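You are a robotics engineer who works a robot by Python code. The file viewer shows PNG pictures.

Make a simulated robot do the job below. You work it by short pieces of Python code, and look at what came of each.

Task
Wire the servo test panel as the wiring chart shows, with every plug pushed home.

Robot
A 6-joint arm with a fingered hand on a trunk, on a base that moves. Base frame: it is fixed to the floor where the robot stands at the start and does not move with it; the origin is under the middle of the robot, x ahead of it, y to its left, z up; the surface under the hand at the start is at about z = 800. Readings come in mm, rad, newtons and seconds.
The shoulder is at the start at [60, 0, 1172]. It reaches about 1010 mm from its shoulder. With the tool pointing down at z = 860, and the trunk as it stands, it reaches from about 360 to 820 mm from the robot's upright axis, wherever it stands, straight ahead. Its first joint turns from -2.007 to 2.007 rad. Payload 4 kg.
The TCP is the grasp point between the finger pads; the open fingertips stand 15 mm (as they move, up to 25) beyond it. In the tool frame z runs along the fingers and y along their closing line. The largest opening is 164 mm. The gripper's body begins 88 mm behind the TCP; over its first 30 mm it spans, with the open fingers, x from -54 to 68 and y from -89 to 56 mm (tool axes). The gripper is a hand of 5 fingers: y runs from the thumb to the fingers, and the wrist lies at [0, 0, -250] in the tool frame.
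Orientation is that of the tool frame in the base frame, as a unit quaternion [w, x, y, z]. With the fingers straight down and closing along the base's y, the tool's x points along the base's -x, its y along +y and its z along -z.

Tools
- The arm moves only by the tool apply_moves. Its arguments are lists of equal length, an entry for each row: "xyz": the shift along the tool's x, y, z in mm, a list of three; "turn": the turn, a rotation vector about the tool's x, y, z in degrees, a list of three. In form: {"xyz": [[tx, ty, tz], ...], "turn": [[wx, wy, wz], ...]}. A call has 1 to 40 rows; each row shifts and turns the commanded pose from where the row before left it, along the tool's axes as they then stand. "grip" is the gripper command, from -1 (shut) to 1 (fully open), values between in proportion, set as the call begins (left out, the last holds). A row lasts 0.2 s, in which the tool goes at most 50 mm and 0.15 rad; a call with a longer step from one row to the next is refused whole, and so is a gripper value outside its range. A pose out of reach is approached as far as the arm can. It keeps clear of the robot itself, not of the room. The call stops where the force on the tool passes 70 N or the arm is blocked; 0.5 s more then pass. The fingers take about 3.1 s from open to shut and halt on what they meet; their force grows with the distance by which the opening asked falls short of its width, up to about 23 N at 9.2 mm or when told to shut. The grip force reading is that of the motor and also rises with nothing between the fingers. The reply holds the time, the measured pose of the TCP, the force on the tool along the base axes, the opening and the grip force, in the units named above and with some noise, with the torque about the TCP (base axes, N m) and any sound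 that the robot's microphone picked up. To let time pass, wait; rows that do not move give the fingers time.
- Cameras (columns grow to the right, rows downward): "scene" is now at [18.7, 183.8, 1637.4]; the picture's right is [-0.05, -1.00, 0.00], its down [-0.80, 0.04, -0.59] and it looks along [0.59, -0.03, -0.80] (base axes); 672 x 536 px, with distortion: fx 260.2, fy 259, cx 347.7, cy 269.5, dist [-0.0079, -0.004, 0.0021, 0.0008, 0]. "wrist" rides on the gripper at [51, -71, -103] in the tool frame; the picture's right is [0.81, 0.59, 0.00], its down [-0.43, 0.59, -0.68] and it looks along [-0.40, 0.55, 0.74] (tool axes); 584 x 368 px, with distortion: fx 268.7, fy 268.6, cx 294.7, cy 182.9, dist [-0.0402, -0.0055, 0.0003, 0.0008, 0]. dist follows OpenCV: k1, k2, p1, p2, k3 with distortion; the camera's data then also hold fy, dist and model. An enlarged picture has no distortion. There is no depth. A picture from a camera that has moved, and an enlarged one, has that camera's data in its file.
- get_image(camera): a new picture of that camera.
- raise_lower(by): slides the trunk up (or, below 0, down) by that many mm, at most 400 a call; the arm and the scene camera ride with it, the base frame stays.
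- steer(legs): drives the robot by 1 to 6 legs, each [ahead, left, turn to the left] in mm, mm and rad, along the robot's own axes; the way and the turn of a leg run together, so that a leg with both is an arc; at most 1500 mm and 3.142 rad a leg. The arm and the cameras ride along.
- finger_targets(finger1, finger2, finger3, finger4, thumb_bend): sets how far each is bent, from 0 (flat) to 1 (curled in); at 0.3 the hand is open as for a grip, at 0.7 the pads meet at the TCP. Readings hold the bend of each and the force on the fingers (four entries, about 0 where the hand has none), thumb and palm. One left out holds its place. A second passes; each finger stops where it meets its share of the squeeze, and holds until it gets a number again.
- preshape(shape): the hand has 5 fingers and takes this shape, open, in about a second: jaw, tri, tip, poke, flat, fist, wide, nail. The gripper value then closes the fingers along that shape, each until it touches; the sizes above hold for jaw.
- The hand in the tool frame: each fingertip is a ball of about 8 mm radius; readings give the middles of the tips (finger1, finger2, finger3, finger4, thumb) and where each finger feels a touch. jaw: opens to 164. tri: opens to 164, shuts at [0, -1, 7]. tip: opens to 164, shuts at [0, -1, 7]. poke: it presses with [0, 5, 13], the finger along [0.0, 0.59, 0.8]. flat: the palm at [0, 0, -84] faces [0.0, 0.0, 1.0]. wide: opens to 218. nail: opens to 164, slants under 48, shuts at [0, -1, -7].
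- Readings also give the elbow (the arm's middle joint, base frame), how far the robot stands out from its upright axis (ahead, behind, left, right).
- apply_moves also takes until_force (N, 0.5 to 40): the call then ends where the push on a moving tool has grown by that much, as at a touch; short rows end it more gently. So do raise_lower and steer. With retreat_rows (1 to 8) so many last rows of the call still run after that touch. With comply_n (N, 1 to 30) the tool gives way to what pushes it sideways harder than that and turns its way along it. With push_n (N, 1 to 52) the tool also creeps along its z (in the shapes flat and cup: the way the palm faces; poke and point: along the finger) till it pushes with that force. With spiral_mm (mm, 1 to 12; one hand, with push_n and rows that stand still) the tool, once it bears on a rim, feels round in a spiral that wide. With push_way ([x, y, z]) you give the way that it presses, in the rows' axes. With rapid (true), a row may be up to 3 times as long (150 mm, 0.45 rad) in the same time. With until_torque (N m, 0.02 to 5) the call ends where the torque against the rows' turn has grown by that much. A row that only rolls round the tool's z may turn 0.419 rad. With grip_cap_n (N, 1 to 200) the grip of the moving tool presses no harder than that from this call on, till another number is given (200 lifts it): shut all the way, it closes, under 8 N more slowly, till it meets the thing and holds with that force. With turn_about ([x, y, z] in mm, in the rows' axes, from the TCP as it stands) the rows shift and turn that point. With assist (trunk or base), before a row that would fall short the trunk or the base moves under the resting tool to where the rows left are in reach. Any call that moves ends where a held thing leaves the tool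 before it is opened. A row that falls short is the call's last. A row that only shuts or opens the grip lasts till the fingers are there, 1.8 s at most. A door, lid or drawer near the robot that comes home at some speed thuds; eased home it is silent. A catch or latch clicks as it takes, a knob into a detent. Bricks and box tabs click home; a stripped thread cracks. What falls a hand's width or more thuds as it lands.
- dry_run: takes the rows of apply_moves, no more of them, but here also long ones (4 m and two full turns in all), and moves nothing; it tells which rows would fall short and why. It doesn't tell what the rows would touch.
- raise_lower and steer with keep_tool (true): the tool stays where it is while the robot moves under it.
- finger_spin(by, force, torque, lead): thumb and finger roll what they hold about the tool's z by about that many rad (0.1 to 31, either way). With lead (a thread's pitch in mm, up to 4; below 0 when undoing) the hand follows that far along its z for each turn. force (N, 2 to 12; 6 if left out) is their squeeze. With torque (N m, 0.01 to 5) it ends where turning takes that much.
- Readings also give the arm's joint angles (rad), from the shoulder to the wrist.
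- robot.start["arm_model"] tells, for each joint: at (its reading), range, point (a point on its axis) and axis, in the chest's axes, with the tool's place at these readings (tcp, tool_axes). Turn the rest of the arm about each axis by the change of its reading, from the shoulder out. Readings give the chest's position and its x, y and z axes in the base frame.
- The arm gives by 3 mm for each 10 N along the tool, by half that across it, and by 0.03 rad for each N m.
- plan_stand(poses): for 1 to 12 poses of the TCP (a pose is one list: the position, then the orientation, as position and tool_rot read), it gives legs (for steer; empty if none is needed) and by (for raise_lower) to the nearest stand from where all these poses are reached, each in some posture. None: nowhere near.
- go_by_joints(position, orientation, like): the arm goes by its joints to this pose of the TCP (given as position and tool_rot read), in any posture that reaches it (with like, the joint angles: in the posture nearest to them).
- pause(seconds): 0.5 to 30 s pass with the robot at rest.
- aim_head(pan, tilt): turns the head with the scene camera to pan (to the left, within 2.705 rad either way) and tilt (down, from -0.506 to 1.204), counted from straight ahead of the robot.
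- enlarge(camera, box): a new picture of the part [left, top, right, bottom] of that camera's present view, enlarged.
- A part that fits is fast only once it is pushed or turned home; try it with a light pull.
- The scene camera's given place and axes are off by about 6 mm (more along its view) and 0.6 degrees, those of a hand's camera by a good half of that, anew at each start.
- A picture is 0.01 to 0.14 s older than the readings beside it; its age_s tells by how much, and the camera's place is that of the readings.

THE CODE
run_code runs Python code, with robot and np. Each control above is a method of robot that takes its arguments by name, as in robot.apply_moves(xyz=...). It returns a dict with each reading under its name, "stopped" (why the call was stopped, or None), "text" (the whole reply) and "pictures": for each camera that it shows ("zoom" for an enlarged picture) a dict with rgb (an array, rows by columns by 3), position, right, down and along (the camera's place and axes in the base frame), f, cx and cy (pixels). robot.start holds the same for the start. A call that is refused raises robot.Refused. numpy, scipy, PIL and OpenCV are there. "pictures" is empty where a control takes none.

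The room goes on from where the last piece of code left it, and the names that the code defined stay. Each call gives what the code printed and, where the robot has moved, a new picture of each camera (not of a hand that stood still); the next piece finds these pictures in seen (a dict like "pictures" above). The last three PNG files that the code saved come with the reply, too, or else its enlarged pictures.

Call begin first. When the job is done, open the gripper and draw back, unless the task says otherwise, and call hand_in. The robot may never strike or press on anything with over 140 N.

Request:
begin()

```text
The code runs in /workdir/runs/start0.
time: 0.0
position: [521.4, 127.3, 1157.9]
tool_rot: [-0.001, 0.0, 1.0, -0.001]
ft_force: [-0.7, -0.9, 0.5]
wrist_torque: [-0.04, 0.01, 0.0]
width: 164.1
grip_force: 0.1
shape: jaw
bend: [0.3, 0.3, 0.3, 0.3, 0.3]
finger forces: [0.1, 0.0, 0.0, 0.0, 0.1, 0.1]
fingertips: [[85.5, -27.8, 6.7], [53.3, 72.8, 6.2], [-53.0, 73.5, 6.8], [-85.4, -28.6, 6.6], [0.5, -89.6, 6.1]]
joint angles: [-0.267, 0.131, 0.0, 1.805, 0.0, 1.206, -1.304]
elbow: [141.7, 21.0, 1517.4]
trunk travel left (down, up): [-700.0, 290.0]
robot x, y, heading: [-0.6, 0.1, 0.002]
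stands out: [617.0, 308.0, 308.0, 308.0]
chest position: [-0.4, 2.8, 1171.7]
chest axes: [[1.0, 0.0, -0.001], [0.0, 1.0, -0.0012], [0.001, 0.0012, 1.0]]
head pan, tilt: [-0.049, 0.934]
at 0 s; pictures: scene, wrist
```

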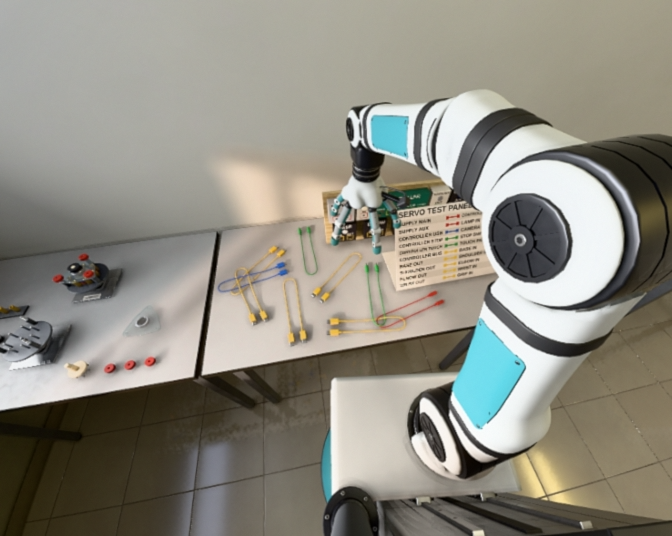

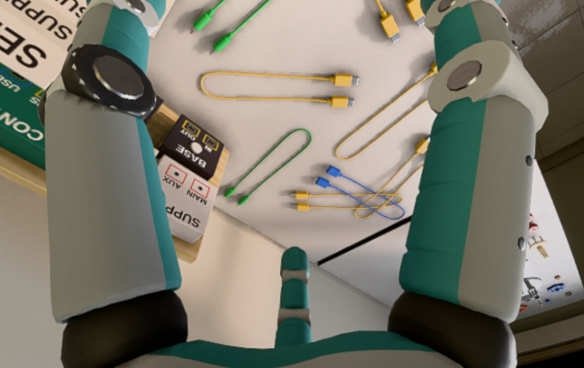

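```python
import json, time
from PIL import Image
for k,v in robot.start.items():
    if k!='pictures': print(k, v)
for k,v in robot.start['pictures'].items():
    print(k, {a:b for a,b in v.items() if a!='rgb'})
r=robot.enlarge(camera='scene', box=[310,170,510,320])
print({a:b for a,b in r['pictures']['zoom'].items() if a!='rgb'}, r['pictures']['zoom']['rgb'].shape)
r=robot.enlarge(camera='scene', box=[205,210,455,360])
```

```text
stopped None
text time: 0.0
position: [521.4, 127.3, 1157.9]
tool_rot: [-0.001, 0.0, 1.0, -0.001]
ft_force: [-0.7, -0.9, 0.5]
wrist_torque: [-0.04, 0.01, 0.0]
width: 164.1
grip_force: 0.1
shape: jaw
bend: [0.3, 0.3, 0.3, 0.3, 0.3]
finger forces: [0.1, 0.0, 0.0, 0.0, 0.1, 0.1]
fingertips: [[85.5, -27.8, 6.7], [53.3, 72.8, 6.2], [-53.0, 73.5, 6.8], [-85.4, -28.6, 6.6], [0.5, -89.6, 6.1]]
joint angles: [-0.267, 0.131, 0.0, 1.805, 0.0, 1.206, -1.304]
elbow: [141.7, 21.0, 1517.4]
trunk travel left (down, up): [-700.0, 290.0]
robot x, y, heading: [-0.6, 0.1, 0.002]
stands out: [617.0, 308.0, 308.0, 308.0]
chest position: [-0.4, 2.8, 1171.7]
chest axes: [[1.0, 0.0, -0.001], [0.0, 1.0, -0.0012], [0.001, 0.0012, 1.0]]
head pan, tilt: [-0.049, 0.934]
time 0.0
position [521.4, 127.3, 1157.9]
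tool_rot [-0.001, 0.0, 1.0, -0.001]
ft_force [-0.7, -0.9, 0.5]
wrist_torque [-0.04, 0.01, 0.0]
width 164.1
grip_force 0.1
shape jaw
bend [0.3, 0.3, 0.3, 0.3, 0.3]
finger forces [0.1, 0.0, 0.0, 0.0, 0.1, 0.1]
fingertips [[85.5, -27.8, 6.7], [53.3, 72.8, 6.2], [-53.0, 73.5, 6.8], [-85.4, -28.6, 6.6], [0.5, -89.6, 6.1]]
joint angles [-0.267, 0.131, 0.0, 1.805, 0.0, 1.206, -1.304]
elbow [141.7, 21.0, 1517.4]
trunk travel left (down, up) [-700.0, 290.0]
robot x, y, heading [-0.6, 0.1, 0.002]
stands out [617.0, 308.0, 308.0, 308.0]
chest position [-0.4, 2.8, 1171.7]
chest axes [[1.0, 0.0, -0.001], [0.0, 1.0, -0.0012], [0.001, 0.0012, 1.0]]
head pan, tilt [-0.049, 0.934]
arm_model {'at': [-0.26686, 0.1309, 0.0, 1.80537, 0.00017, 1.20532, -1.30411], 'range': [[-1.95477, 1.95477], [-0.31416, 2.70526], [0.0, 0.0], [0.03491, 2.56563], [-2.86234, 2.86234], [-1.41372, 1.41372], [-3.00197, 3.00197]], 'point': [[58.9, -1.3, -99.6], [58.8, -1.4, 0.4], [72.0, 2.1, 105.3], [140.1, 20.5, 345.2], [270.1, 56.0, 335.5], [517.8, 123.8, 237.6], [517.9, 123.9, 167.6]], 'axis': [[0.001, 0.0012, -1.0], [-0.2637, 0.9646, 0.0009], [0.0, 0.0, 0.0], [-0.2637, 0.9646, 0.0009], [0.9013, 0.2467, -0.3561], [-0.2636, 0.9646, 0.001], [0.001, 0.0013, -1.0]], 'slides': [False, False, False, False, False, False, False], 'tcp': [518.1, 124.2, -12.4], 'tool_axes': [[-1.0, -0.0001, -0.001], [-0.0001, 1.0, 0.0013], [0.001, 0.0013, -1.0]]}
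scene {'position': array([  18.7,  183.8, 1637.4]), 'right': array([-0.0482, -0.9988,  0.0013]), 'down': array([-0.8039,  0.0381, -0.5935]), 'along': array([ 0.5927, -0.0296, -0.8048]), 'f': 260.2, 'cx': 347.7, 'cy': 269.5, 'fy': 259.0, 'dist': array([-0.0079, -0.004 ,  0.0021,  0.0008,  0.    ]), 'model': 'radial', 'age_s': 0.036}
wrist {'position': array([ 470.4,   56.3, 1260.3]), 'right': array([-8.093e-01,  5.874e-01,  8.000e-04]), 'down': array([0.4328, 0.5954, 0.6769]), 'along': array([ 0.3972,  0.5482, -0.736 ]), 'f': 268.7, 'cx': 294.7, 'cy': 182.9, 'fy': 268.6, 'dist': array([-0.0402, -0.0055,  0.0003,  0.0008,  0.    ]), 'model': 'radial', 'age_s': 0.031}
{'position': array([  18.7,  183.8, 1637.4]), 'right': array([-0.0482, -0.9988,  0.0013]), 'down': array([-0.8039,  0.0381, -0.5935]), 'along': array([ 0.5927, -0.0296, -0.8048]), 'f': 869.8, 'cx': 126.5, 'cy': 352.5, 'age_s': 0.036} (538, 672, 3)
at 0 s; pictures: 002_zoom.png, 003_zoom.png
```

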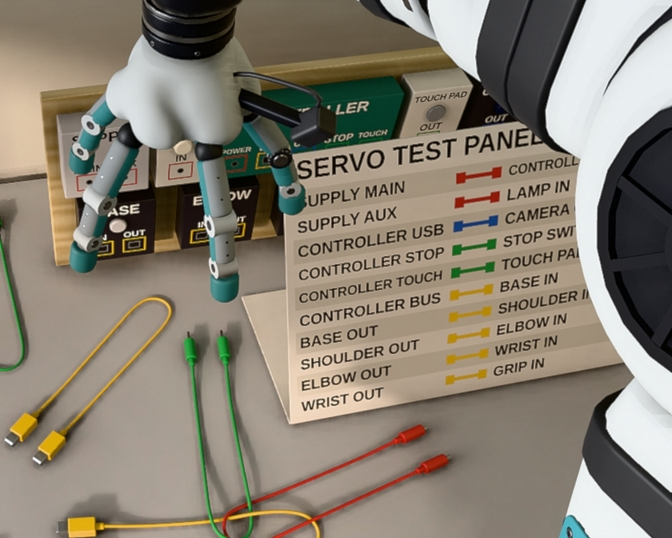

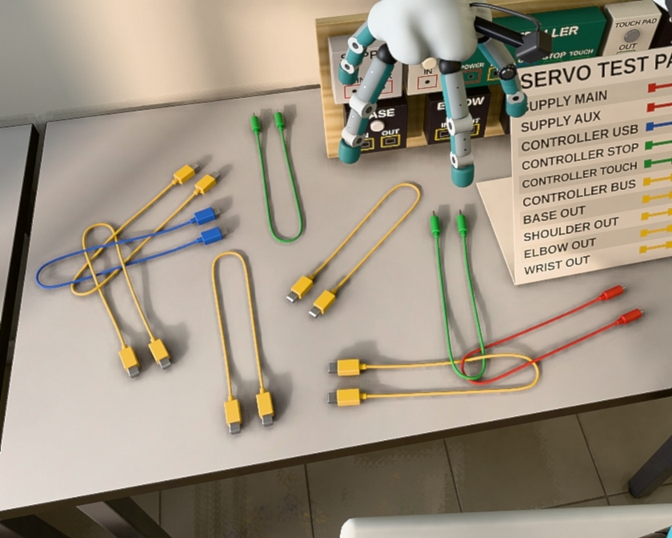

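```python
helpers = r'''
import numpy as np, cv2, time, pickle
from PIL import Image, ImageDraw
from scipy.spatial.transform import Rotation as Rot
np.set_printoptions(precision=3, suppress=True, linewidth=160)
S={}
def q2R(q): return Rot.from_quat([q[1],q[2],q[3],q[0]]).as_matrix()
def R2q(R):
    q=Rot.from_matrix(R).as_quat(); return [float(q[3]),float(q[0]),float(q[1]),float(q[2])]
def upd(r):
    if 'position' in r:
        S['r']=r; S['p']=np.array(r['position'],float); S['R']=q2R(r['tool_rot'])
    return r
def brief(r=None):
    r=r or S['r']
    print('t',r['time'],'p',r['position'],'q',r['tool_rot'],'F',r['ft_force'],'T',r['wrist_torque'],'w',r['width'],'gf',r['grip_force'],'ff',r['finger forces'],'stop',r['stopped'])
def unit(v):
    v=np.array(v,float); return v/np.linalg.norm(v)
def ray(c,uv):
    uv=np.array(uv,float).reshape(-1,2)
    fy=c.get('fy',c['f'])
    if 'dist' in c and c['dist'] is not None:
        K=np.array([[c['f'],0,c['cx']],[0,fy,c['cy']],[0,0,1]])
        n=cv2.undistortPoints(uv.reshape(-1,1,2),K,np.array(c['dist'],float)).reshape(-1,2)
    else:
        n=np.c_[(uv[:,0]-c['cx'])/c['f'],(uv[:,1]-c['cy'])/fy]
    d=n[:,:1]*np.array(c['right'])+n[:,1:]*np.array(c['down'])+np.array(c['along'])
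    d/=np.linalg.norm(d,axis=1,keepdims=True)
    return d if len(d)>1 else d[0]
def proj(c,P):
    P=np.array(P,float).reshape(-1,3)-np.array(c['position'])
    X=P@np.array(c['right']);Y=P@np.array(c['down']);Z=P@np.array(c['along'])
    x=X/Z;y=Y/Z
    if 'dist' in c and c['dist'] is not None:
        k1,k2,p1,p2,k3=c['dist']; r2=x*x+y*y; s=1+k1*r2+k2*r2*r2+k3*r2**3
        x,y=x*s+2*p1*x*y+p2*(r2+2*x*x), y*s+p1*(r2+2*y*y)+2*p2*x*y
    o=np.c_[c['f']*x+c['cx'],c.get('fy',c['f'])*y+c['cy']]
    return o if len(o)>1 else o[0]
def onplane(c,uv,p0,n=(0,0,1)):
    if np.isscalar(p0): p0=(0,0,p0)
    d=np.atleast_2d(ray(c,uv)); o=np.array(c['position']); n=np.array(n,float)
    t=((np.array(p0)-o)@n)/(d@n); P=o+d*t[:,None]
    return P if len(P)>1 else P[0]
def tri(obs):
    A=np.zeros((3,3));b=np.zeros(3)
    for c,uv in obs:
        d=ray(c,uv);M=np.eye(3)-np.outer(d,d);A+=M;b+=M@np.array(c['position'])
    P=np.linalg.solve(A,b)
    res=[float(np.linalg.norm(np.cross(P-np.array(c['position']),ray(c,uv)))) for c,uv in obs]
    return P,np.round(res,2)
def save(img,name):
    Image.fromarray(np.asarray(img).astype(np.uint8)).save(name)
def zoom(cam,box):
    return robot.enlarge(camera=cam,box=[int(round(b)) for b in box])['pictures']['zoom']
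def shot(cam):
    return robot.get_image(camera=cam)['pictures'][cam]
def Rdown(yaw_deg=0):
    R0=np.array([[-1,0,0],[0,1,0],[0,0,-1]],float)
    return Rot.from_euler('z',yaw_deg,degrees=True).as_matrix()@R0
def rows_to(p0,R0,p1,R1,step=40,astep=7.5):
    rv=Rot.from_matrix(R0.T@R1).as_rotvec()
    n=int(max(1,np.ceil(np.linalg.norm(p1-p0)/step-1e-6),np.ceil(np.degrees(np.linalg.norm(rv))/astep-1e-6)))
    xyz=[];turn=[];R=R0.copy();dR=Rot.from_rotvec(rv/n).as_matrix()
    for i in range(n):
        xyz.append((R.T@(p1-p0)/n).tolist());turn.append(np.degrees(rv/n).tolist());R=R@dR
    return xyz,turn
'''
open('/workdir/helpers.py','w').write(helpers)
exec(helpers)
upd(robot.start)
def goto(p,R=None,step=40,astep=7.5,**kw):
    p=np.array(p,float); R=S['R'] if R is None else R
    xyz,turn=rows_to(S['p'],S['R'],p,R,step,astep)
    for i in range(0,len(xyz),40):
        r=upd(robot.apply_moves(xyz=xyz[i:i+40],turn=turn[i:i+40],**kw))
        if r['stopped']: break
    return r
r=goto([330,520,1158],Rdown(45))
print(r['text'])
```

```text
time: 3.5
position: [328.8, 520.0, 1160.0]
tool_rot: [0.0, -0.384, 0.923, -0.001]
ft_force: [-0.3, 0.4, 0.1]
wrist_torque: [0.02, 0.0, -0.02]
width: 164.1
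grip_force: 0.0
shape: jaw
bend: [0.3, 0.3, 0.3, 0.3, 0.3]
finger forces: [0.1, 0.1, 0.0, 0.1, 0.0, 0.0]
fingertips: [[85.5, -27.8, 6.7], [53.3, 72.8, 6.2], [-53.0, 73.5, 6.8], [-85.4, -28.6, 6.6], [0.5, -89.6, 6.1]]
joint angles: [-1.093, 0.426, 0.0, 1.4, -0.002, 1.314, -1.264]
elbow: [144.9, 161.9, 1476.4]
joints allow a turn about the tool's z of: [4.189, -1.745]
trunk travel left (down, up): [-700.0, 290.0]
robot x, y, heading: [-0.6, 0.1, 0.002]
stands out: [421.0, 308.0, 619.0, 308.0]
chest position: [0.6, 2.8, 1171.6]
chest axes: [[1.0, 0.0, -0.0006], [0.0, 1.0, -0.0026], [0.0006, 0.0026, 1.0]]
head pan, tilt: [-0.049, 0.934]
at 3 s; pictures: scene, wrist
```

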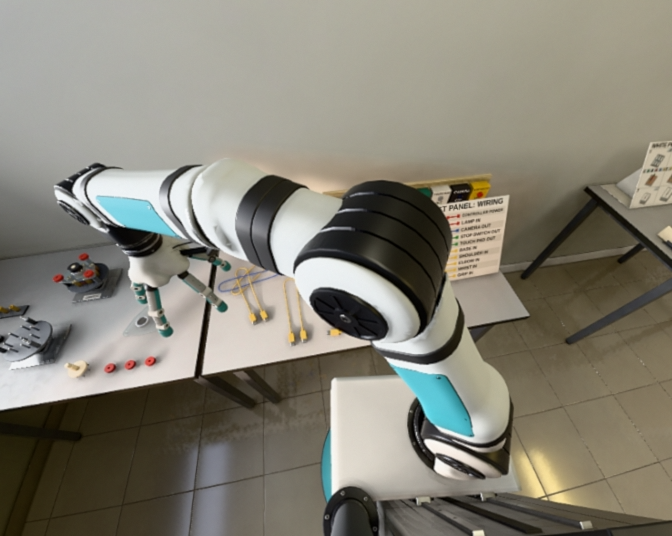

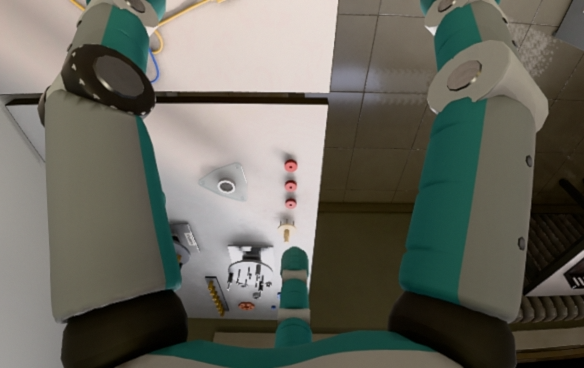

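```python
z=zoom('scene',[410,170,530,290]); 
goto([520,127,1220],Rdown(0))
goto([480,-250,1220],Rdown(-40))
r=goto([200,-520,1220],Rdown(-80))
brief()
z=zoom('scene',[315,165,515,300])
```

```text
t 12.7 p [197.7, -522.8, 1220.3] q [-0.002, 0.644, 0.765, -0.001] F [-0.1, -0.2, 0.3] T [0.01, 0.01, -0.04] w 164.1 gf 0.0 ff [0.0, 0.0, 0.1, 0.0, 0.1, 0.1] stop None
at 13 s; pictures: scene, wrist, 006_zoom.png, 010_zoom.png
```

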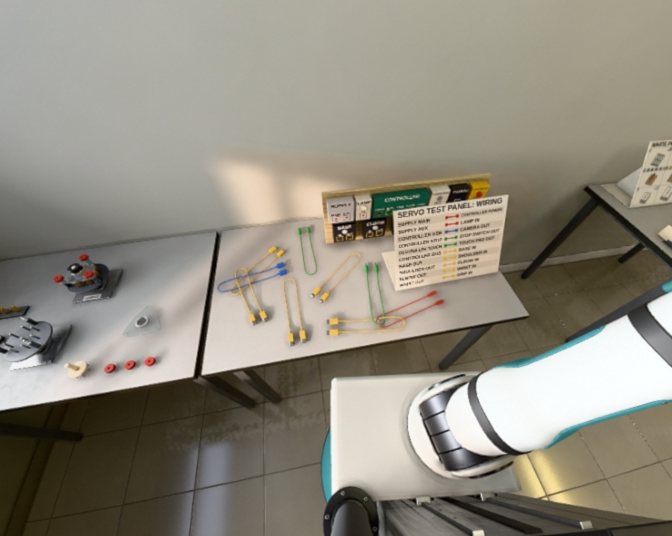

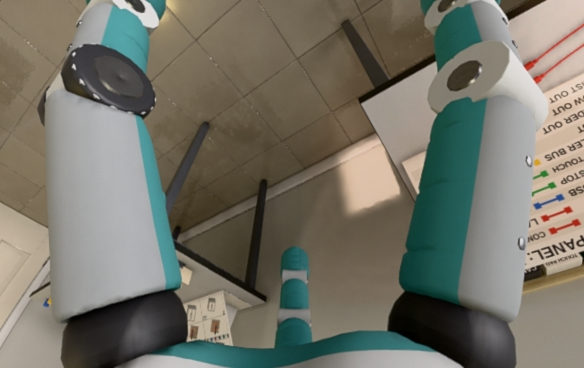

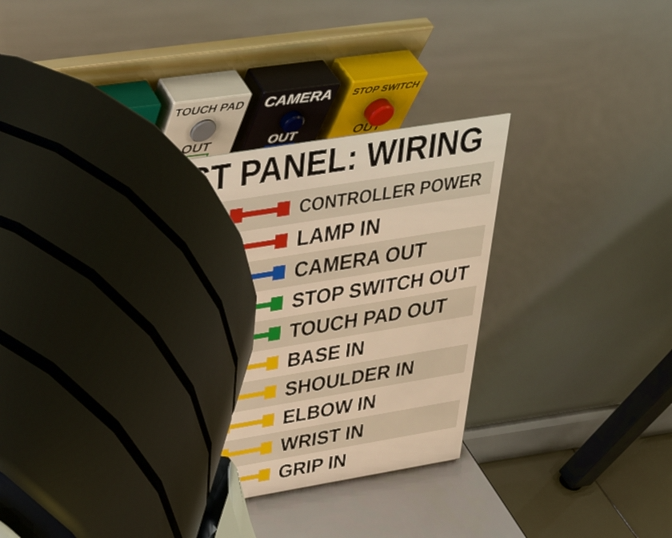

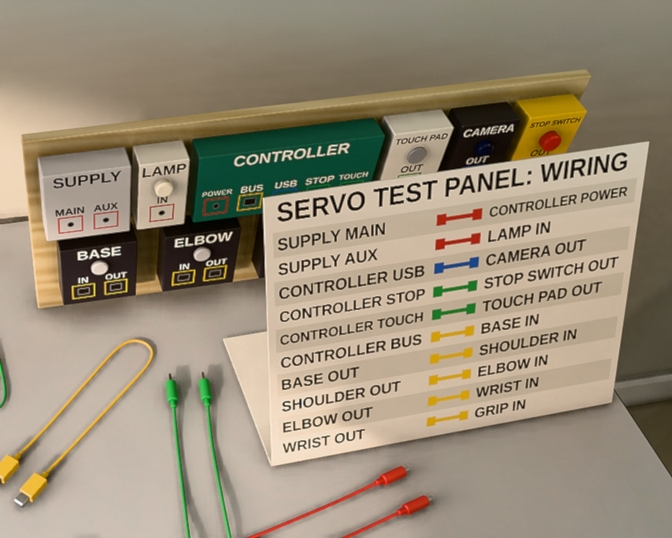

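```python
V={}
V['s0']=shot('scene')
V['z0a']=zoom('scene',[315,165,415,245])
V['z0b']=zoom('scene',[415,165,515,245])
c=V['s0']
for n,uv in dict(tbl_fl=(201,375),tbl_fr=(529,316),tbl_bl=(219,231),chart_bl=(396,291),chart_br=(498,273),chart_foot=(382,253),pan_bl=(326,244)).items():
    print(n,onplane(c,uv,800))
r=upd(robot.raise_lower(by=280)); brief()
V['s1']=shot('scene')
```

```text
tbl_fl [251.933 623.823 800.   ]
tbl_fr [ 399.563 -480.501  800.   ]
tbl_bl [881.938 722.05  800.   ]
chart_bl [525.476 -25.828 800.   ]
chart_br [ 589.766 -443.979  800.   ]
chart_foot [714.916   3.031 800.   ]
pan_bl [777.531 238.146 800.   ]
t 16.7 p [199.8, -522.0, 1498.2] q [-0.002, 0.644, 0.765, -0.001] F [-0.1, -0.9, 0.1] T [-0.01, -0.02, 0.0] w 164.1 gf 0.1 ff [0.1, 0.1, 0.0, 0.1, 0.0, 0.1] stop None
at 17 s; pictures: scene, wrist, 013_zoom.png, 014_zoom.png
```

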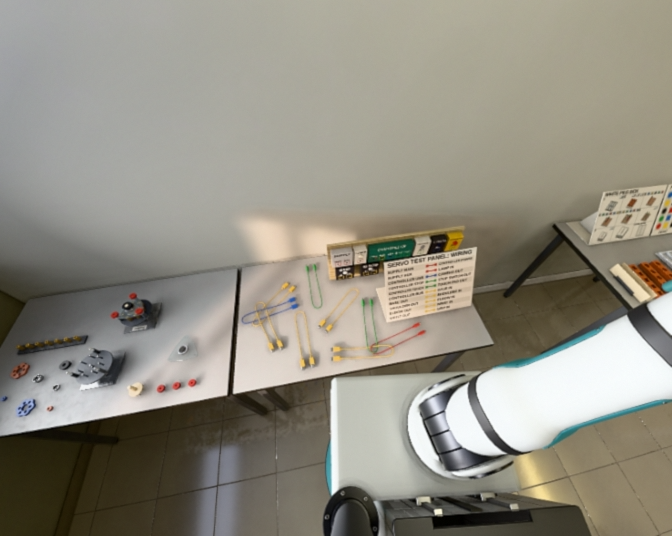

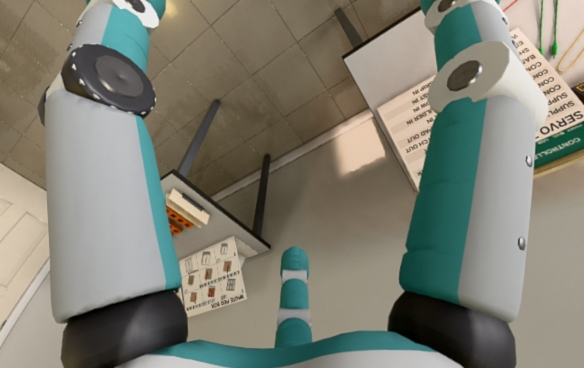

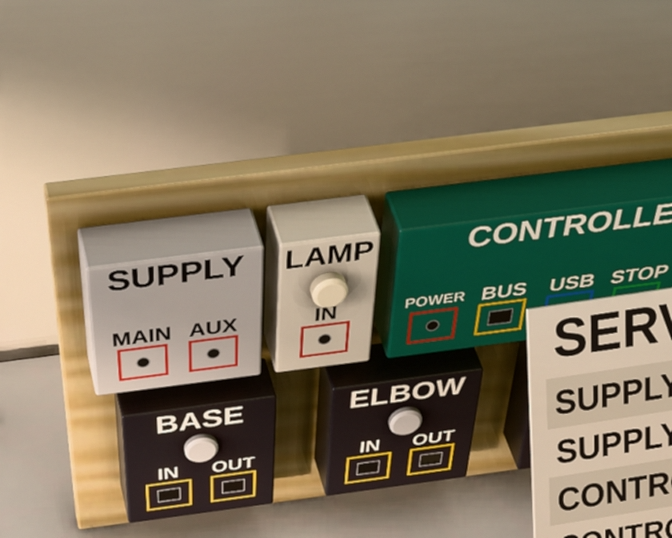

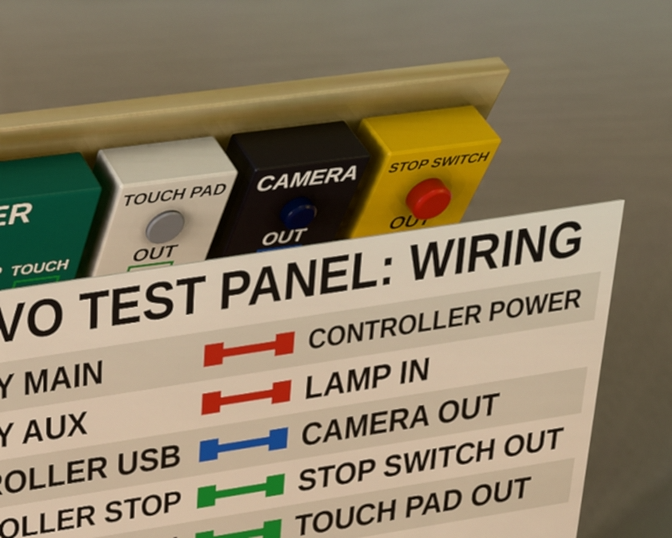

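```python
V['z1a']=zoom('scene',[320,215,410,290])
V['z1b']=zoom('scene',[395,215,485,290])
V['z1c']=zoom('scene',[365,240,505,350])
```

```text
at 17 s; pictures: 018_zoom.png, 019_zoom.png, 020_zoom.png
```

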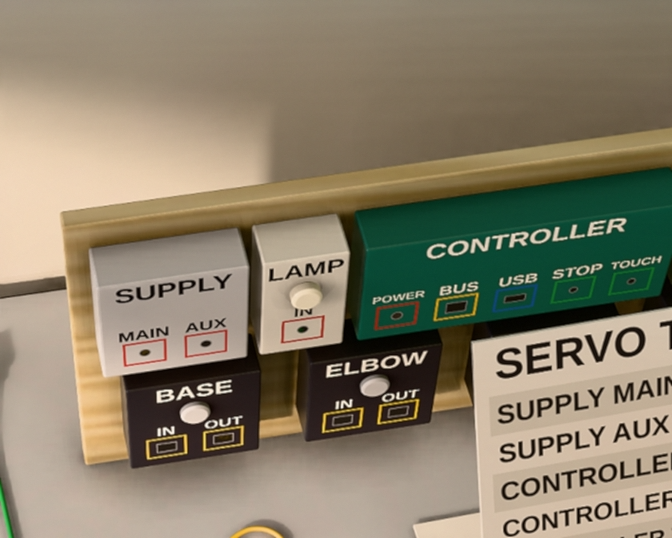

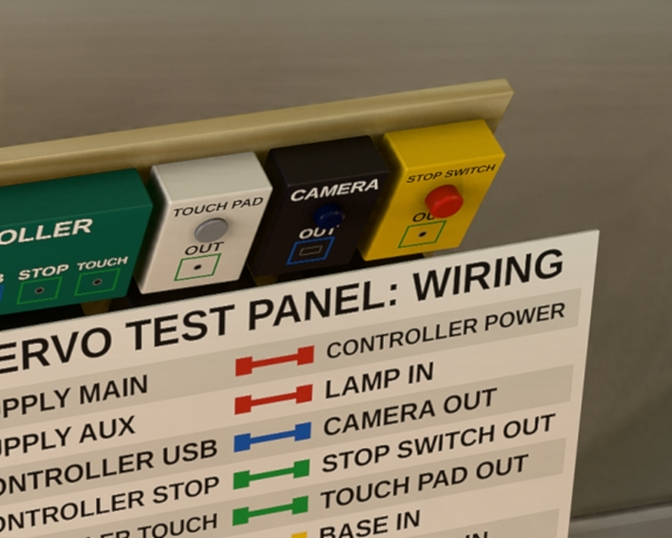

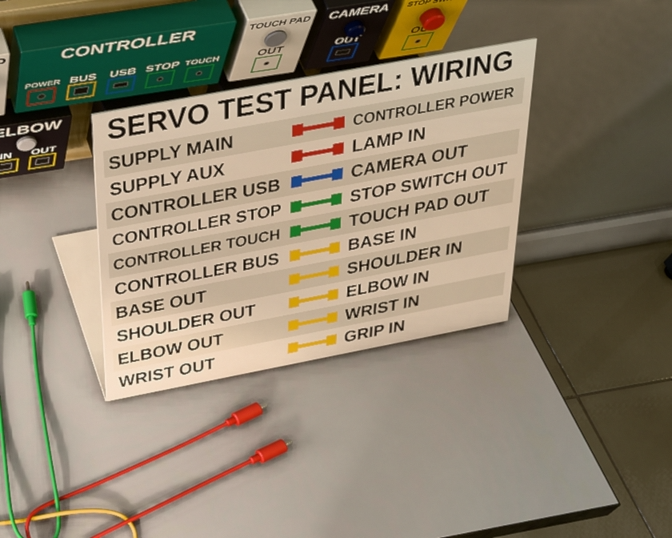

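```python
pts={
'MAIN':[('z0a',(143,362)),('z1a',(145,352))],
'AUX':[('z0a',(213,353)),('z1a',(206,343))],
'LAMP':[('z0a',(324,339)),('z1a',(303,329))],
'POWER':[('z0a',(432,326)),('z1a',(397,315))],
'BUS':[('z0a',(500,317)),('z1a',(456,306))],
'BASE_IN':[('z0a',(169,495)),('z1a',(166,447))],
'BASE_OUT':[('z0a',(233,486)),('z1a',(224,438))],
'ELB_IN':[('z0a',(368,467)),('z1a',(343,420))],
'ELB_OUT':[('z0a',(431,459)),('z1a',(399,411))],
'panTL':[('z0a',(46,184)),('z1a',(61,212))],
'panBL':[('z0a',(79,528)),('z1a',(86,464))],
'panTR':[('z0b',(499,58)),('z1b',(505,79))],
'chTL':[('z0a',(526,309)),('z1a',(473,341))],
'chTR':[('z0b',(624,200)),('z1b',(599,231))],
'chBL':[('s0',(396,291)),('z1c',(107,401))],
'chBR':[('s0',(498,273)),('z1c',(509,319))],
'chFoot':[('s0',(382,253)),('z1c',(52,237))],
'tblFR':[('s0',(529,316)),('z1c',(619,505))],
'stopbtn':[('z0b',(428,197)),('z1b',(444,199))],
}
for k,o in pts.items():
    print(k,*tri([(V[a],uv) for a,uv in o]))
```

```text
MAIN [748.74  189.174 969.754] [0.08 0.08]
AUX [754.15  149.567 969.776] [0.04 0.04]
LAMP [762.578  86.036 969.822] [0.04 0.04]
POWER [772.993  23.132 967.571] [0.11 0.11]
BUS [778.283 -16.594 967.982] [0.29 0.29]
BASE_IN [749.789 177.589 859.864] [0.39 0.39]
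BASE_OUT [755.587 137.514 859.658] [0.11 0.11]
ELB_IN [764.815  53.588 862.561] [0.07 0.07]
ELB_OUT [773.119  13.101 859.075] [0.08 0.08]
panTL [ 792.191  237.074 1058.6  ] [0.41 0.41]
panBL [777.094 236.224 802.963] [0.14 0.14]
panTR [ 878.07  -404.939 1059.221] [0.14 0.14]
chTL [ 675.706   -2.99  1062.739] [0.29 0.29]
chTR [ 738.817 -416.316 1065.737] [0.1 0.1]
chBL [529.945 -28.219 792.308] [0.54 0.54]
chBR [ 604.788 -457.939  779.82 ] [1.63 1.63]
chFoot [715.395   3.884 799.72 ] [0.94 0.94]
tblFR [ 404.733 -489.587  788.529] [0.08 0.08]
stopbtn [ 821.176 -364.75  1007.131] [0.04 0.04]
at 17 s; pictures: none, as the robot has not moved
```

```python
def hand(r=None):
    r=r or S['r']
    print(r['shape'],'w',r['width'],'bend',r['bend'],'tips',r['fingertips'])
upd(robot.raise_lower(by=-280))
goto([420,-330,1220],Rdown(-60))
upd(robot.aim_head(pan=-0.8,tilt=0.6))
ims=[]
for sh in ['tip','nail','tri']:
    r=upd(robot.preshape(shape=sh)); hand()
    for g in [1,0,-0.5,-0.8,-1]:
        r=upd(robot.apply_moves(xyz=[[0,0,0]],turn=[[0,0,0]],grip=g)); print(g,end=' '); hand()
    ims.append(r['pictures']['wrist']['rgb'])
    r=upd(robot.apply_moves(xyz=[[0,0,0]],turn=[[0,0,0]],grip=1))
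save(np.vstack(ims),'a.png')
```

```text
tip w 164.1 bend [0.1, 0.3, 0.3, 0.09, 0.22] tips [[108.8, -34.4, -6.9], [53.3, 72.8, 6.2], [-53.0, 73.5, 6.8], [-108.6, -34.9, -8.0], [0.5, -89.6, 6.1]]
1 tip w 163.7 bend [0.0, 0.3, 0.3, 0.0, 0.3] tips [[113.5, -36.7, -10.9], [53.3, 72.8, 6.2], [-53.0, 73.5, 6.8], [-111.9, -35.1, -10.6], [0.5, -89.6, 6.1]]
0 tip w 79.8 bend [0.0, 0.51, 0.51, 0.0, 0.5] tips [[111.0, -36.1, -9.3], [28.0, 39.4, 7.0], [-28.1, 38.2, 7.1], [-111.9, -35.1, -10.6], [-0.2, -48.7, 7.2]]
-0.5 tip w 40.9 bend [0.08, 0.62, 0.62, 0.0, 0.61] tips [[109.2, -36.2, -6.6], [15.1, 20.8, 5.4], [-14.5, 22.1, 5.1], [-112.0, -36.9, -9.9], [0.4, -25.2, 4.9]]
-0.8 tip w 17.9 bend [0.02, 0.67, 0.67, 0.0, 0.66] tips [[110.3, -35.7, -8.0], [9.5, 13.7, 6.1], [-9.1, 11.4, 5.9], [-111.4, -35.8, -8.9], [-0.8, -13.8, 4.0]]
-1 tip w 0.0 bend [0.09, 0.69, 0.68, 0.03, 0.7] tips [[107.5, -34.9, -6.5], [6.3, 4.4, 8.5], [-6.3, 5.2, 10.0], [-109.8, -36.0, -8.4], [-0.2, -3.5, 6.6]]
Traceback (most recent call last):
  File "code7", line 12, in <module>
    ims.append(r['pictures']['wrist']['rgb'])
               ~~~~~~~~~~~~~^^^^^^^^^
KeyError: 'wrist'
at 33 s; pictures: scene, wrist
```

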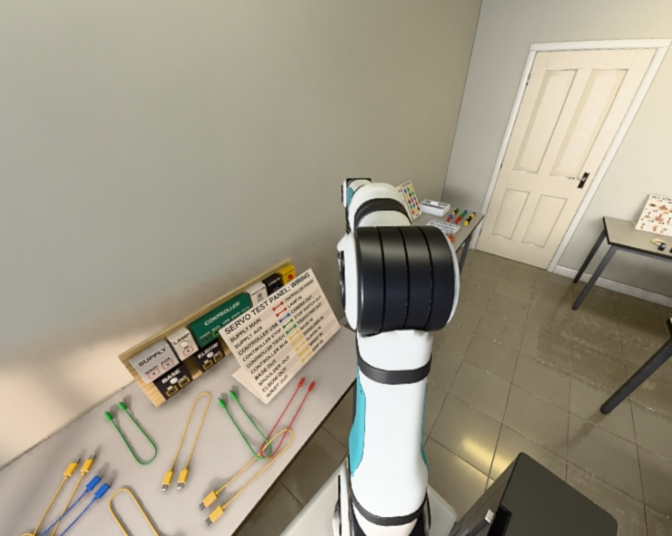

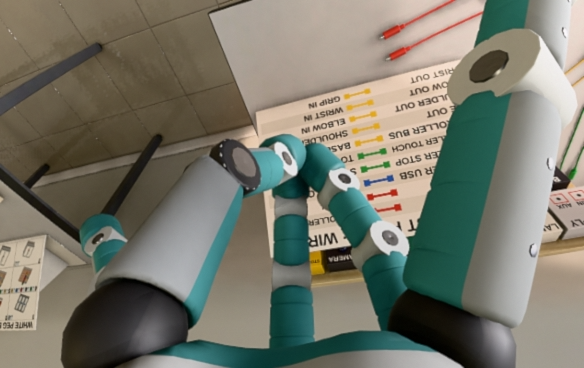

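```python
def grip(g,n=1,**kw):
    return upd(robot.apply_moves(xyz=[[0,0,0]]*n,turn=[[0,0,0]]*n,grip=g,**kw))
ims=[]
for sh in ['nail','jaw']:
    r=upd(robot.preshape(shape=sh)); hand()
    for g in [0,-0.5,-0.7,-0.8,-0.9,-1]:
        r=grip(g,3); print(g,end=' '); hand()
        if g==-0.8: ims.append(shot('wrist')['rgb'])
    r=grip(1)
for sh in ['fist','flat','poke']:
    r=upd(robot.preshape(shape=sh)); upd(robot.pause(seconds=2)); hand(); ims.append(shot('wrist')['rgb'])
upd(robot.preshape(shape='tip')); upd(robot.pause(seconds=2))
for b in [0.3,0.6,0.7,0.8,0.9,1.0]:
    upd(robot.finger_targets(finger1=b,finger4=b)); upd(robot.pause(seconds=1)); hand()
ims.append(shot('wrist')['rgb'])
save(np.vstack([np.hstack(ims[i:i+2]) for i in (0,2,4)]),'a.png')
```

```text
nail w 154.2 bend [0.07, 0.34, 0.32, 0.05, 0.32] tips [[109.4, -35.3, -7.3], [48.5, 66.1, 9.8], [-51.2, 69.3, 7.5], [-109.3, -36.1, -9.0], [-0.2, -86.4, 8.6]]
0 nail w 82.1 bend [0.0, 0.5, 0.5, 0.0, 0.5] tips [[113.0, -36.0, -11.5], [29.3, 38.7, 5.5], [-27.7, 38.9, 4.9], [-112.9, -37.3, -10.7], [0.3, -48.9, 5.5]]
-0.5 nail w 40.9 bend [0.0, 0.65, 0.65, 0.0, 0.54] tips [[111.9, -35.6, -9.9], [16.0, 22.9, -7.5], [-17.6, 21.7, -8.4], [-111.9, -35.9, -10.7], [-0.1, -28.8, -7.3]]
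-0.7 nail w 24.0 bend [0.0, 0.71, 0.71, 0.0, 0.58] tips [[113.1, -37.0, -11.1], [11.3, 16.5, -7.3], [-12.7, 16.2, -8.1], [-112.0, -35.8, -10.5], [-0.6, -19.8, -8.4]]
-0.8 nail w 16.8 bend [0.04, 0.72, 0.72, 0.02, 0.6] tips [[110.0, -34.3, -8.3], [9.2, 13.2, -7.8], [-10.8, 13.2, -8.5], [-109.4, -36.2, -7.8], [-0.1, -16.0, -8.5]]
-0.9 nail w 8.7 bend [0.0, 0.73, 0.73, 0.08, 0.62] tips [[112.1, -37.0, -9.8], [6.8, 9.9, -6.1], [-7.9, 9.8, -8.7], [-109.2, -35.1, -6.8], [-0.7, -11.6, -8.0]]
-1 nail w 0.2 bend [0.13, 0.75, 0.75, 0.14, 0.89] tips [[103.7, -33.7, -3.2], [6.5, 3.8, -6.8], [-6.3, 4.6, -6.9], [-102.9, -32.6, -2.0], [-0.2, -5.1, -8.1]]
jaw w 163.4 bend [0.29, 0.3, 0.3, 0.29, 0.3] tips [[85.9, -28.0, 6.4], [53.1, 72.4, 6.4], [-52.5, 73.1, 6.0], [-86.2, -28.2, 5.8], [-0.2, -89.9, 6.9]]
0 jaw w 81.3 bend [0.5, 0.5, 0.5, 0.5, 0.5] tips [[46.4, -14.9, 7.2], [27.5, 39.1, 6.7], [-28.1, 40.9, 7.0], [-46.3, -15.4, 5.3], [0.2, -48.5, 6.6]]
-0.5 jaw w 40.3 bend [0.6, 0.6, 0.6, 0.6, 0.6] tips [[26.5, -9.1, 7.1], [17.0, 22.7, 7.5], [-16.2, 23.1, 7.0], [-27.4, -9.0, 6.4], [0.6, -26.8, 5.9]]
-0.7 jaw w 24.4 bend [0.65, 0.64, 0.64, 0.64, 0.64] tips [[18.9, -6.0, 5.6], [12.2, 16.2, 7.6], [-11.9, 16.0, 5.7], [-19.3, -6.3, 6.3], [0.3, -19.5, 6.1]]
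-0.8 jaw w 16.0 bend [0.66, 0.66, 0.66, 0.66, 0.66] tips [[15.5, -5.5, 7.3], [9.4, 12.5, 6.6], [-9.2, 13.0, 6.2], [-14.9, -5.0, 7.1], [-0.2, -15.9, 6.3]]
-0.9 jaw w 7.9 bend [0.67, 0.67, 0.67, 0.68, 0.68] tips [[12.2, -3.8, 7.9], [5.9, 11.6, 7.6], [-8.6, 10.2, 7.2], [-12.4, -3.8, 6.2], [0.2, -13.0, 7.3]]
-1 jaw w 0.1 bend [0.67, 0.67, 0.67, 0.68, 0.7] tips [[6.7, -2.3, 9.7], [4.4, 6.9, 10.3], [-4.8, 7.4, 9.9], [-7.8, -1.9, 9.5], [-0.5, -8.1, 7.3]]
fist w 0.0 bend [0.75, 0.8, 0.8, 0.76, 1.0] tips [[8.0, -16.1, -12.8], [4.0, -6.2, -12.8], [-6.4, -7.0, -11.8], [-3.1, -17.2, -12.6], [0.4, 13.3, -28.5]]
flat w 0.1 bend [0.57, 0.57, 0.58, 0.57, 0.76] tips [[26.1, -4.2, 15.4], [13.7, 21.5, 15.8], [-13.1, 22.0, 15.4], [-25.4, -1.7, 16.2], [0.4, 25.9, -9.8]]
poke w 0.1 bend [0.75, 0.76, 0.75, 0.76, 0.83] tips [[24.7, -7.6, -30.4], [16.3, 22.1, -31.0], [-16.0, 22.0, -31.7], [-24.9, -8.6, -32.2], [-0.4, 0.3, 7.3]]
fingers w 90.6 bend [0.3, 0.3, 0.3, 0.3, 0.22] tips [[87.1, -28.0, 6.3], [53.0, 73.0, 7.7], [-52.9, 73.1, 6.5], [-86.4, -28.4, 7.4], [-0.5, -89.5, 6.7]]
fingers w 70.3 bend [0.6, 0.3, 0.3, 0.6, 0.32] tips [[28.7, -8.2, 7.1], [53.0, 73.0, 7.7], [-52.9, 73.1, 6.5], [-27.4, -10.0, 7.0], [-0.2, -89.9, 5.9]]
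fingers w 73.1 bend [0.7, 0.3, 0.3, 0.7, 0.32] tips [[8.2, -1.4, 6.9], [53.0, 73.0, 7.7], [-52.9, 73.1, 6.5], [-7.9, -2.6, 6.5], [-0.2, -89.9, 5.9]]
fingers w 76.1 bend [0.72, 0.3, 0.3, 0.73, 0.32] tips [[6.3, 1.6, 4.6], [53.0, 73.0, 7.7], [-52.9, 73.1, 6.5], [-4.6, 0.4, 2.0], [-0.2, -89.9, 5.9]]
fingers w 76.6 bend [0.72, 0.3, 0.3, 0.73, 0.32] tips [[6.3, 1.3, 3.5], [53.0, 73.0, 7.7], [-52.9, 73.1, 6.5], [-4.6, 0.4, 2.0], [-0.2, -89.9, 5.9]]
fingers w 76.9 bend [0.72, 0.3, 0.3, 0.73, 0.32] tips [[6.0, 2.2, 2.4], [53.0, 73.0, 7.7], [-52.9, 73.1, 6.5], [-4.6, 0.4, 2.0], [-0.2, -89.9, 5.9]]
at 83 s; pictures: scene, wrist, a.png
```

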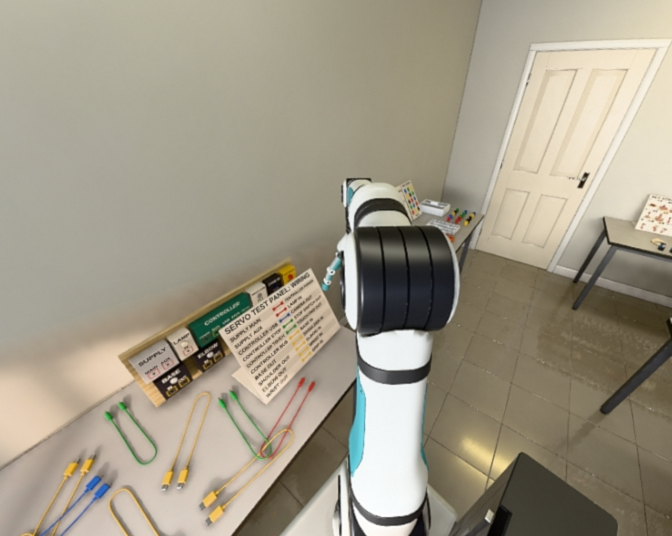

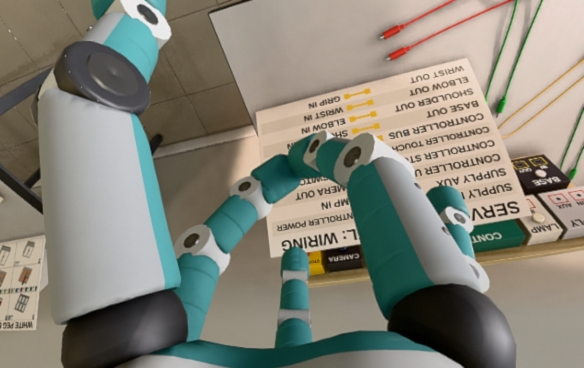

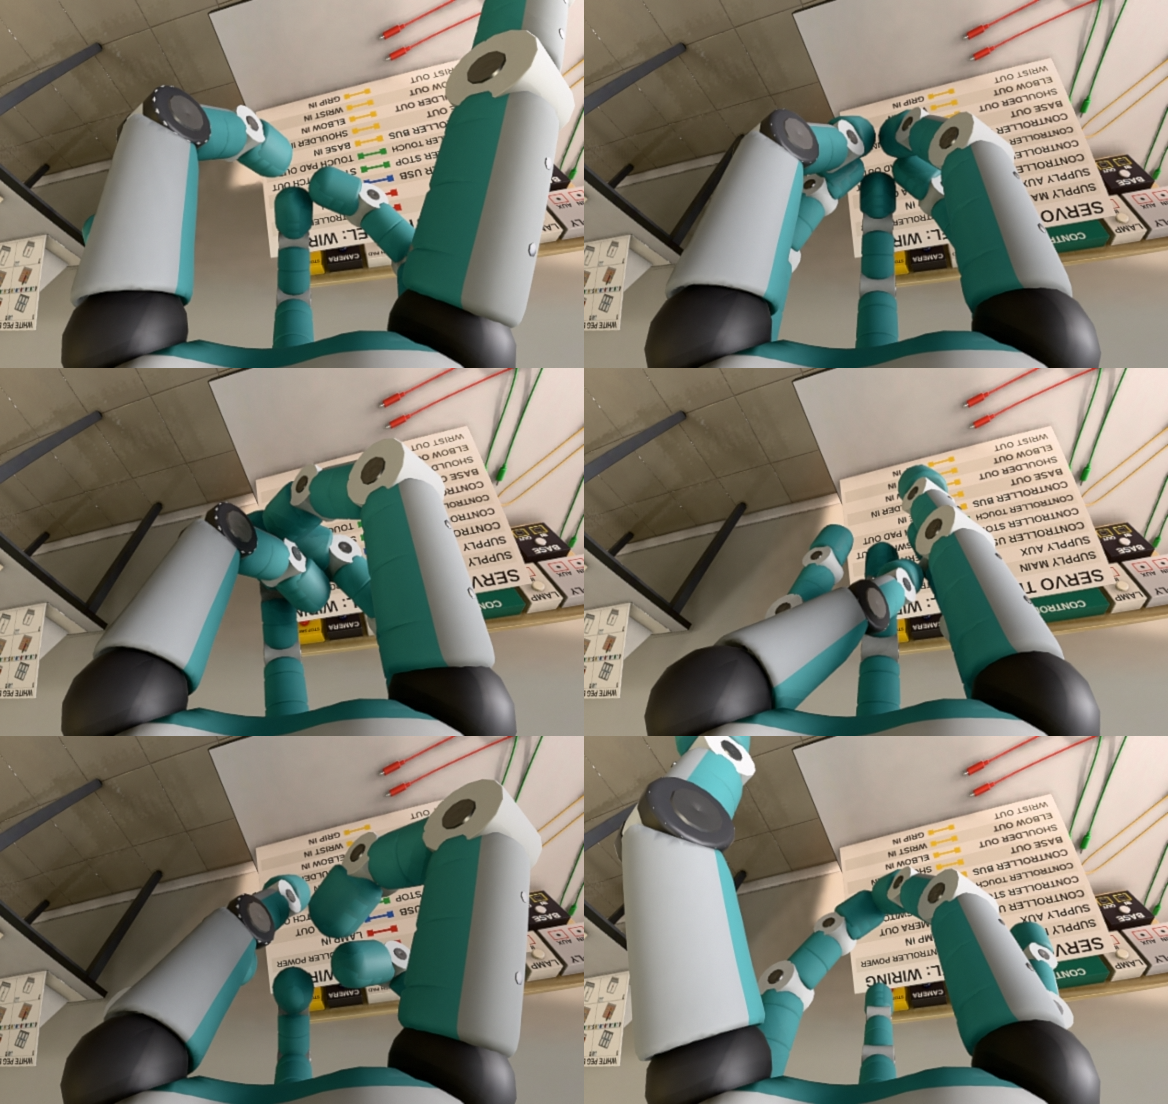

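```python
upd(robot.preshape(shape='wide')); upd(robot.aim_head(pan=-0.05,tilt=0.93))
goto([600,0,1200],Rdown(-100))
r=goto([715,60,1130],Rdown(-136)); brief(); print(r['joint angles'])
V['w_gap']=shot('wrist')
V['w_gapz']=zoom('wrist',[150,60,440,300])
```

```text
t 89.3 p [715.5, 56.3, 1130.6] q [-0.001, 0.928, 0.371, -0.002] F [1.3, 0.0, 0.5] T [0.06, 0.0, -0.03] w 214.0 gf 0.2 ff [0.0, 0.0, 0.1, 0.0, 0.1, 0.0] stop None
[-0.082, 0.677, 0.0, 1.089, 0.002, 1.377, 0.89]
at 89 s; pictures: scene, wrist, 079_zoom.png
```

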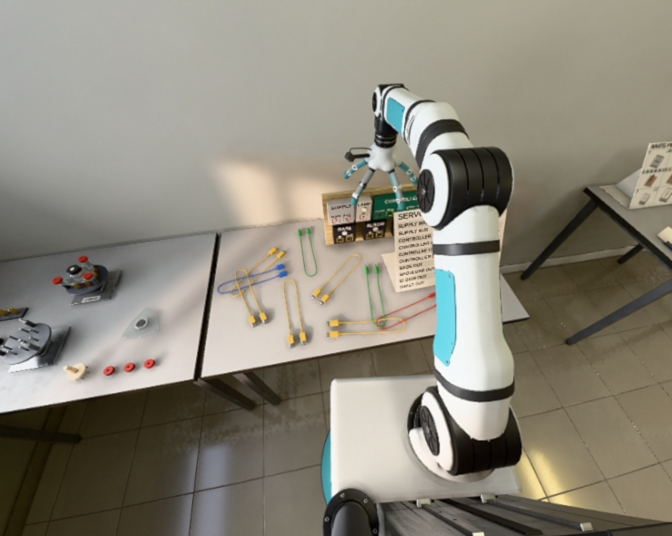

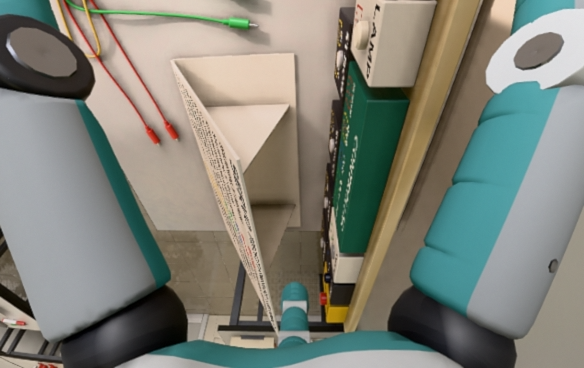

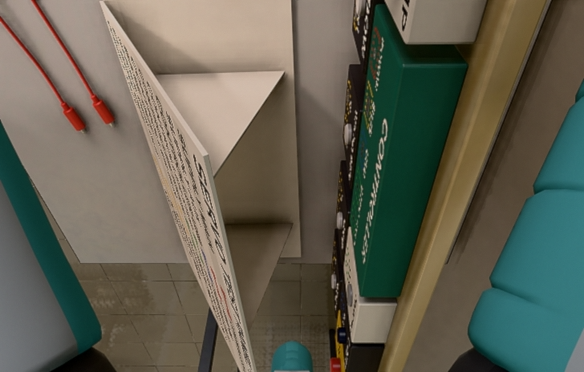

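```python
goto([600,0,1200],Rdown(-100))
goto([480,-250,1220],Rdown(-70))
goto([330,-450,1220],Rdown(-70))
ims=[]
for pan in [2.6,1.7,0.85,-0.3,-1.7,-2.6]:
    upd(robot.aim_head(pan=pan,tilt=0.6)); c=shot('scene'); V[f'room{pan}']=c; ims.append(c['rgb'])
save(np.vstack([np.hstack(ims[0:2]),np.hstack(ims[2:4]),np.hstack(ims[4:6])]),'a.png')
```

```text
at 106 s; pictures: scene, wrist, a.png
```

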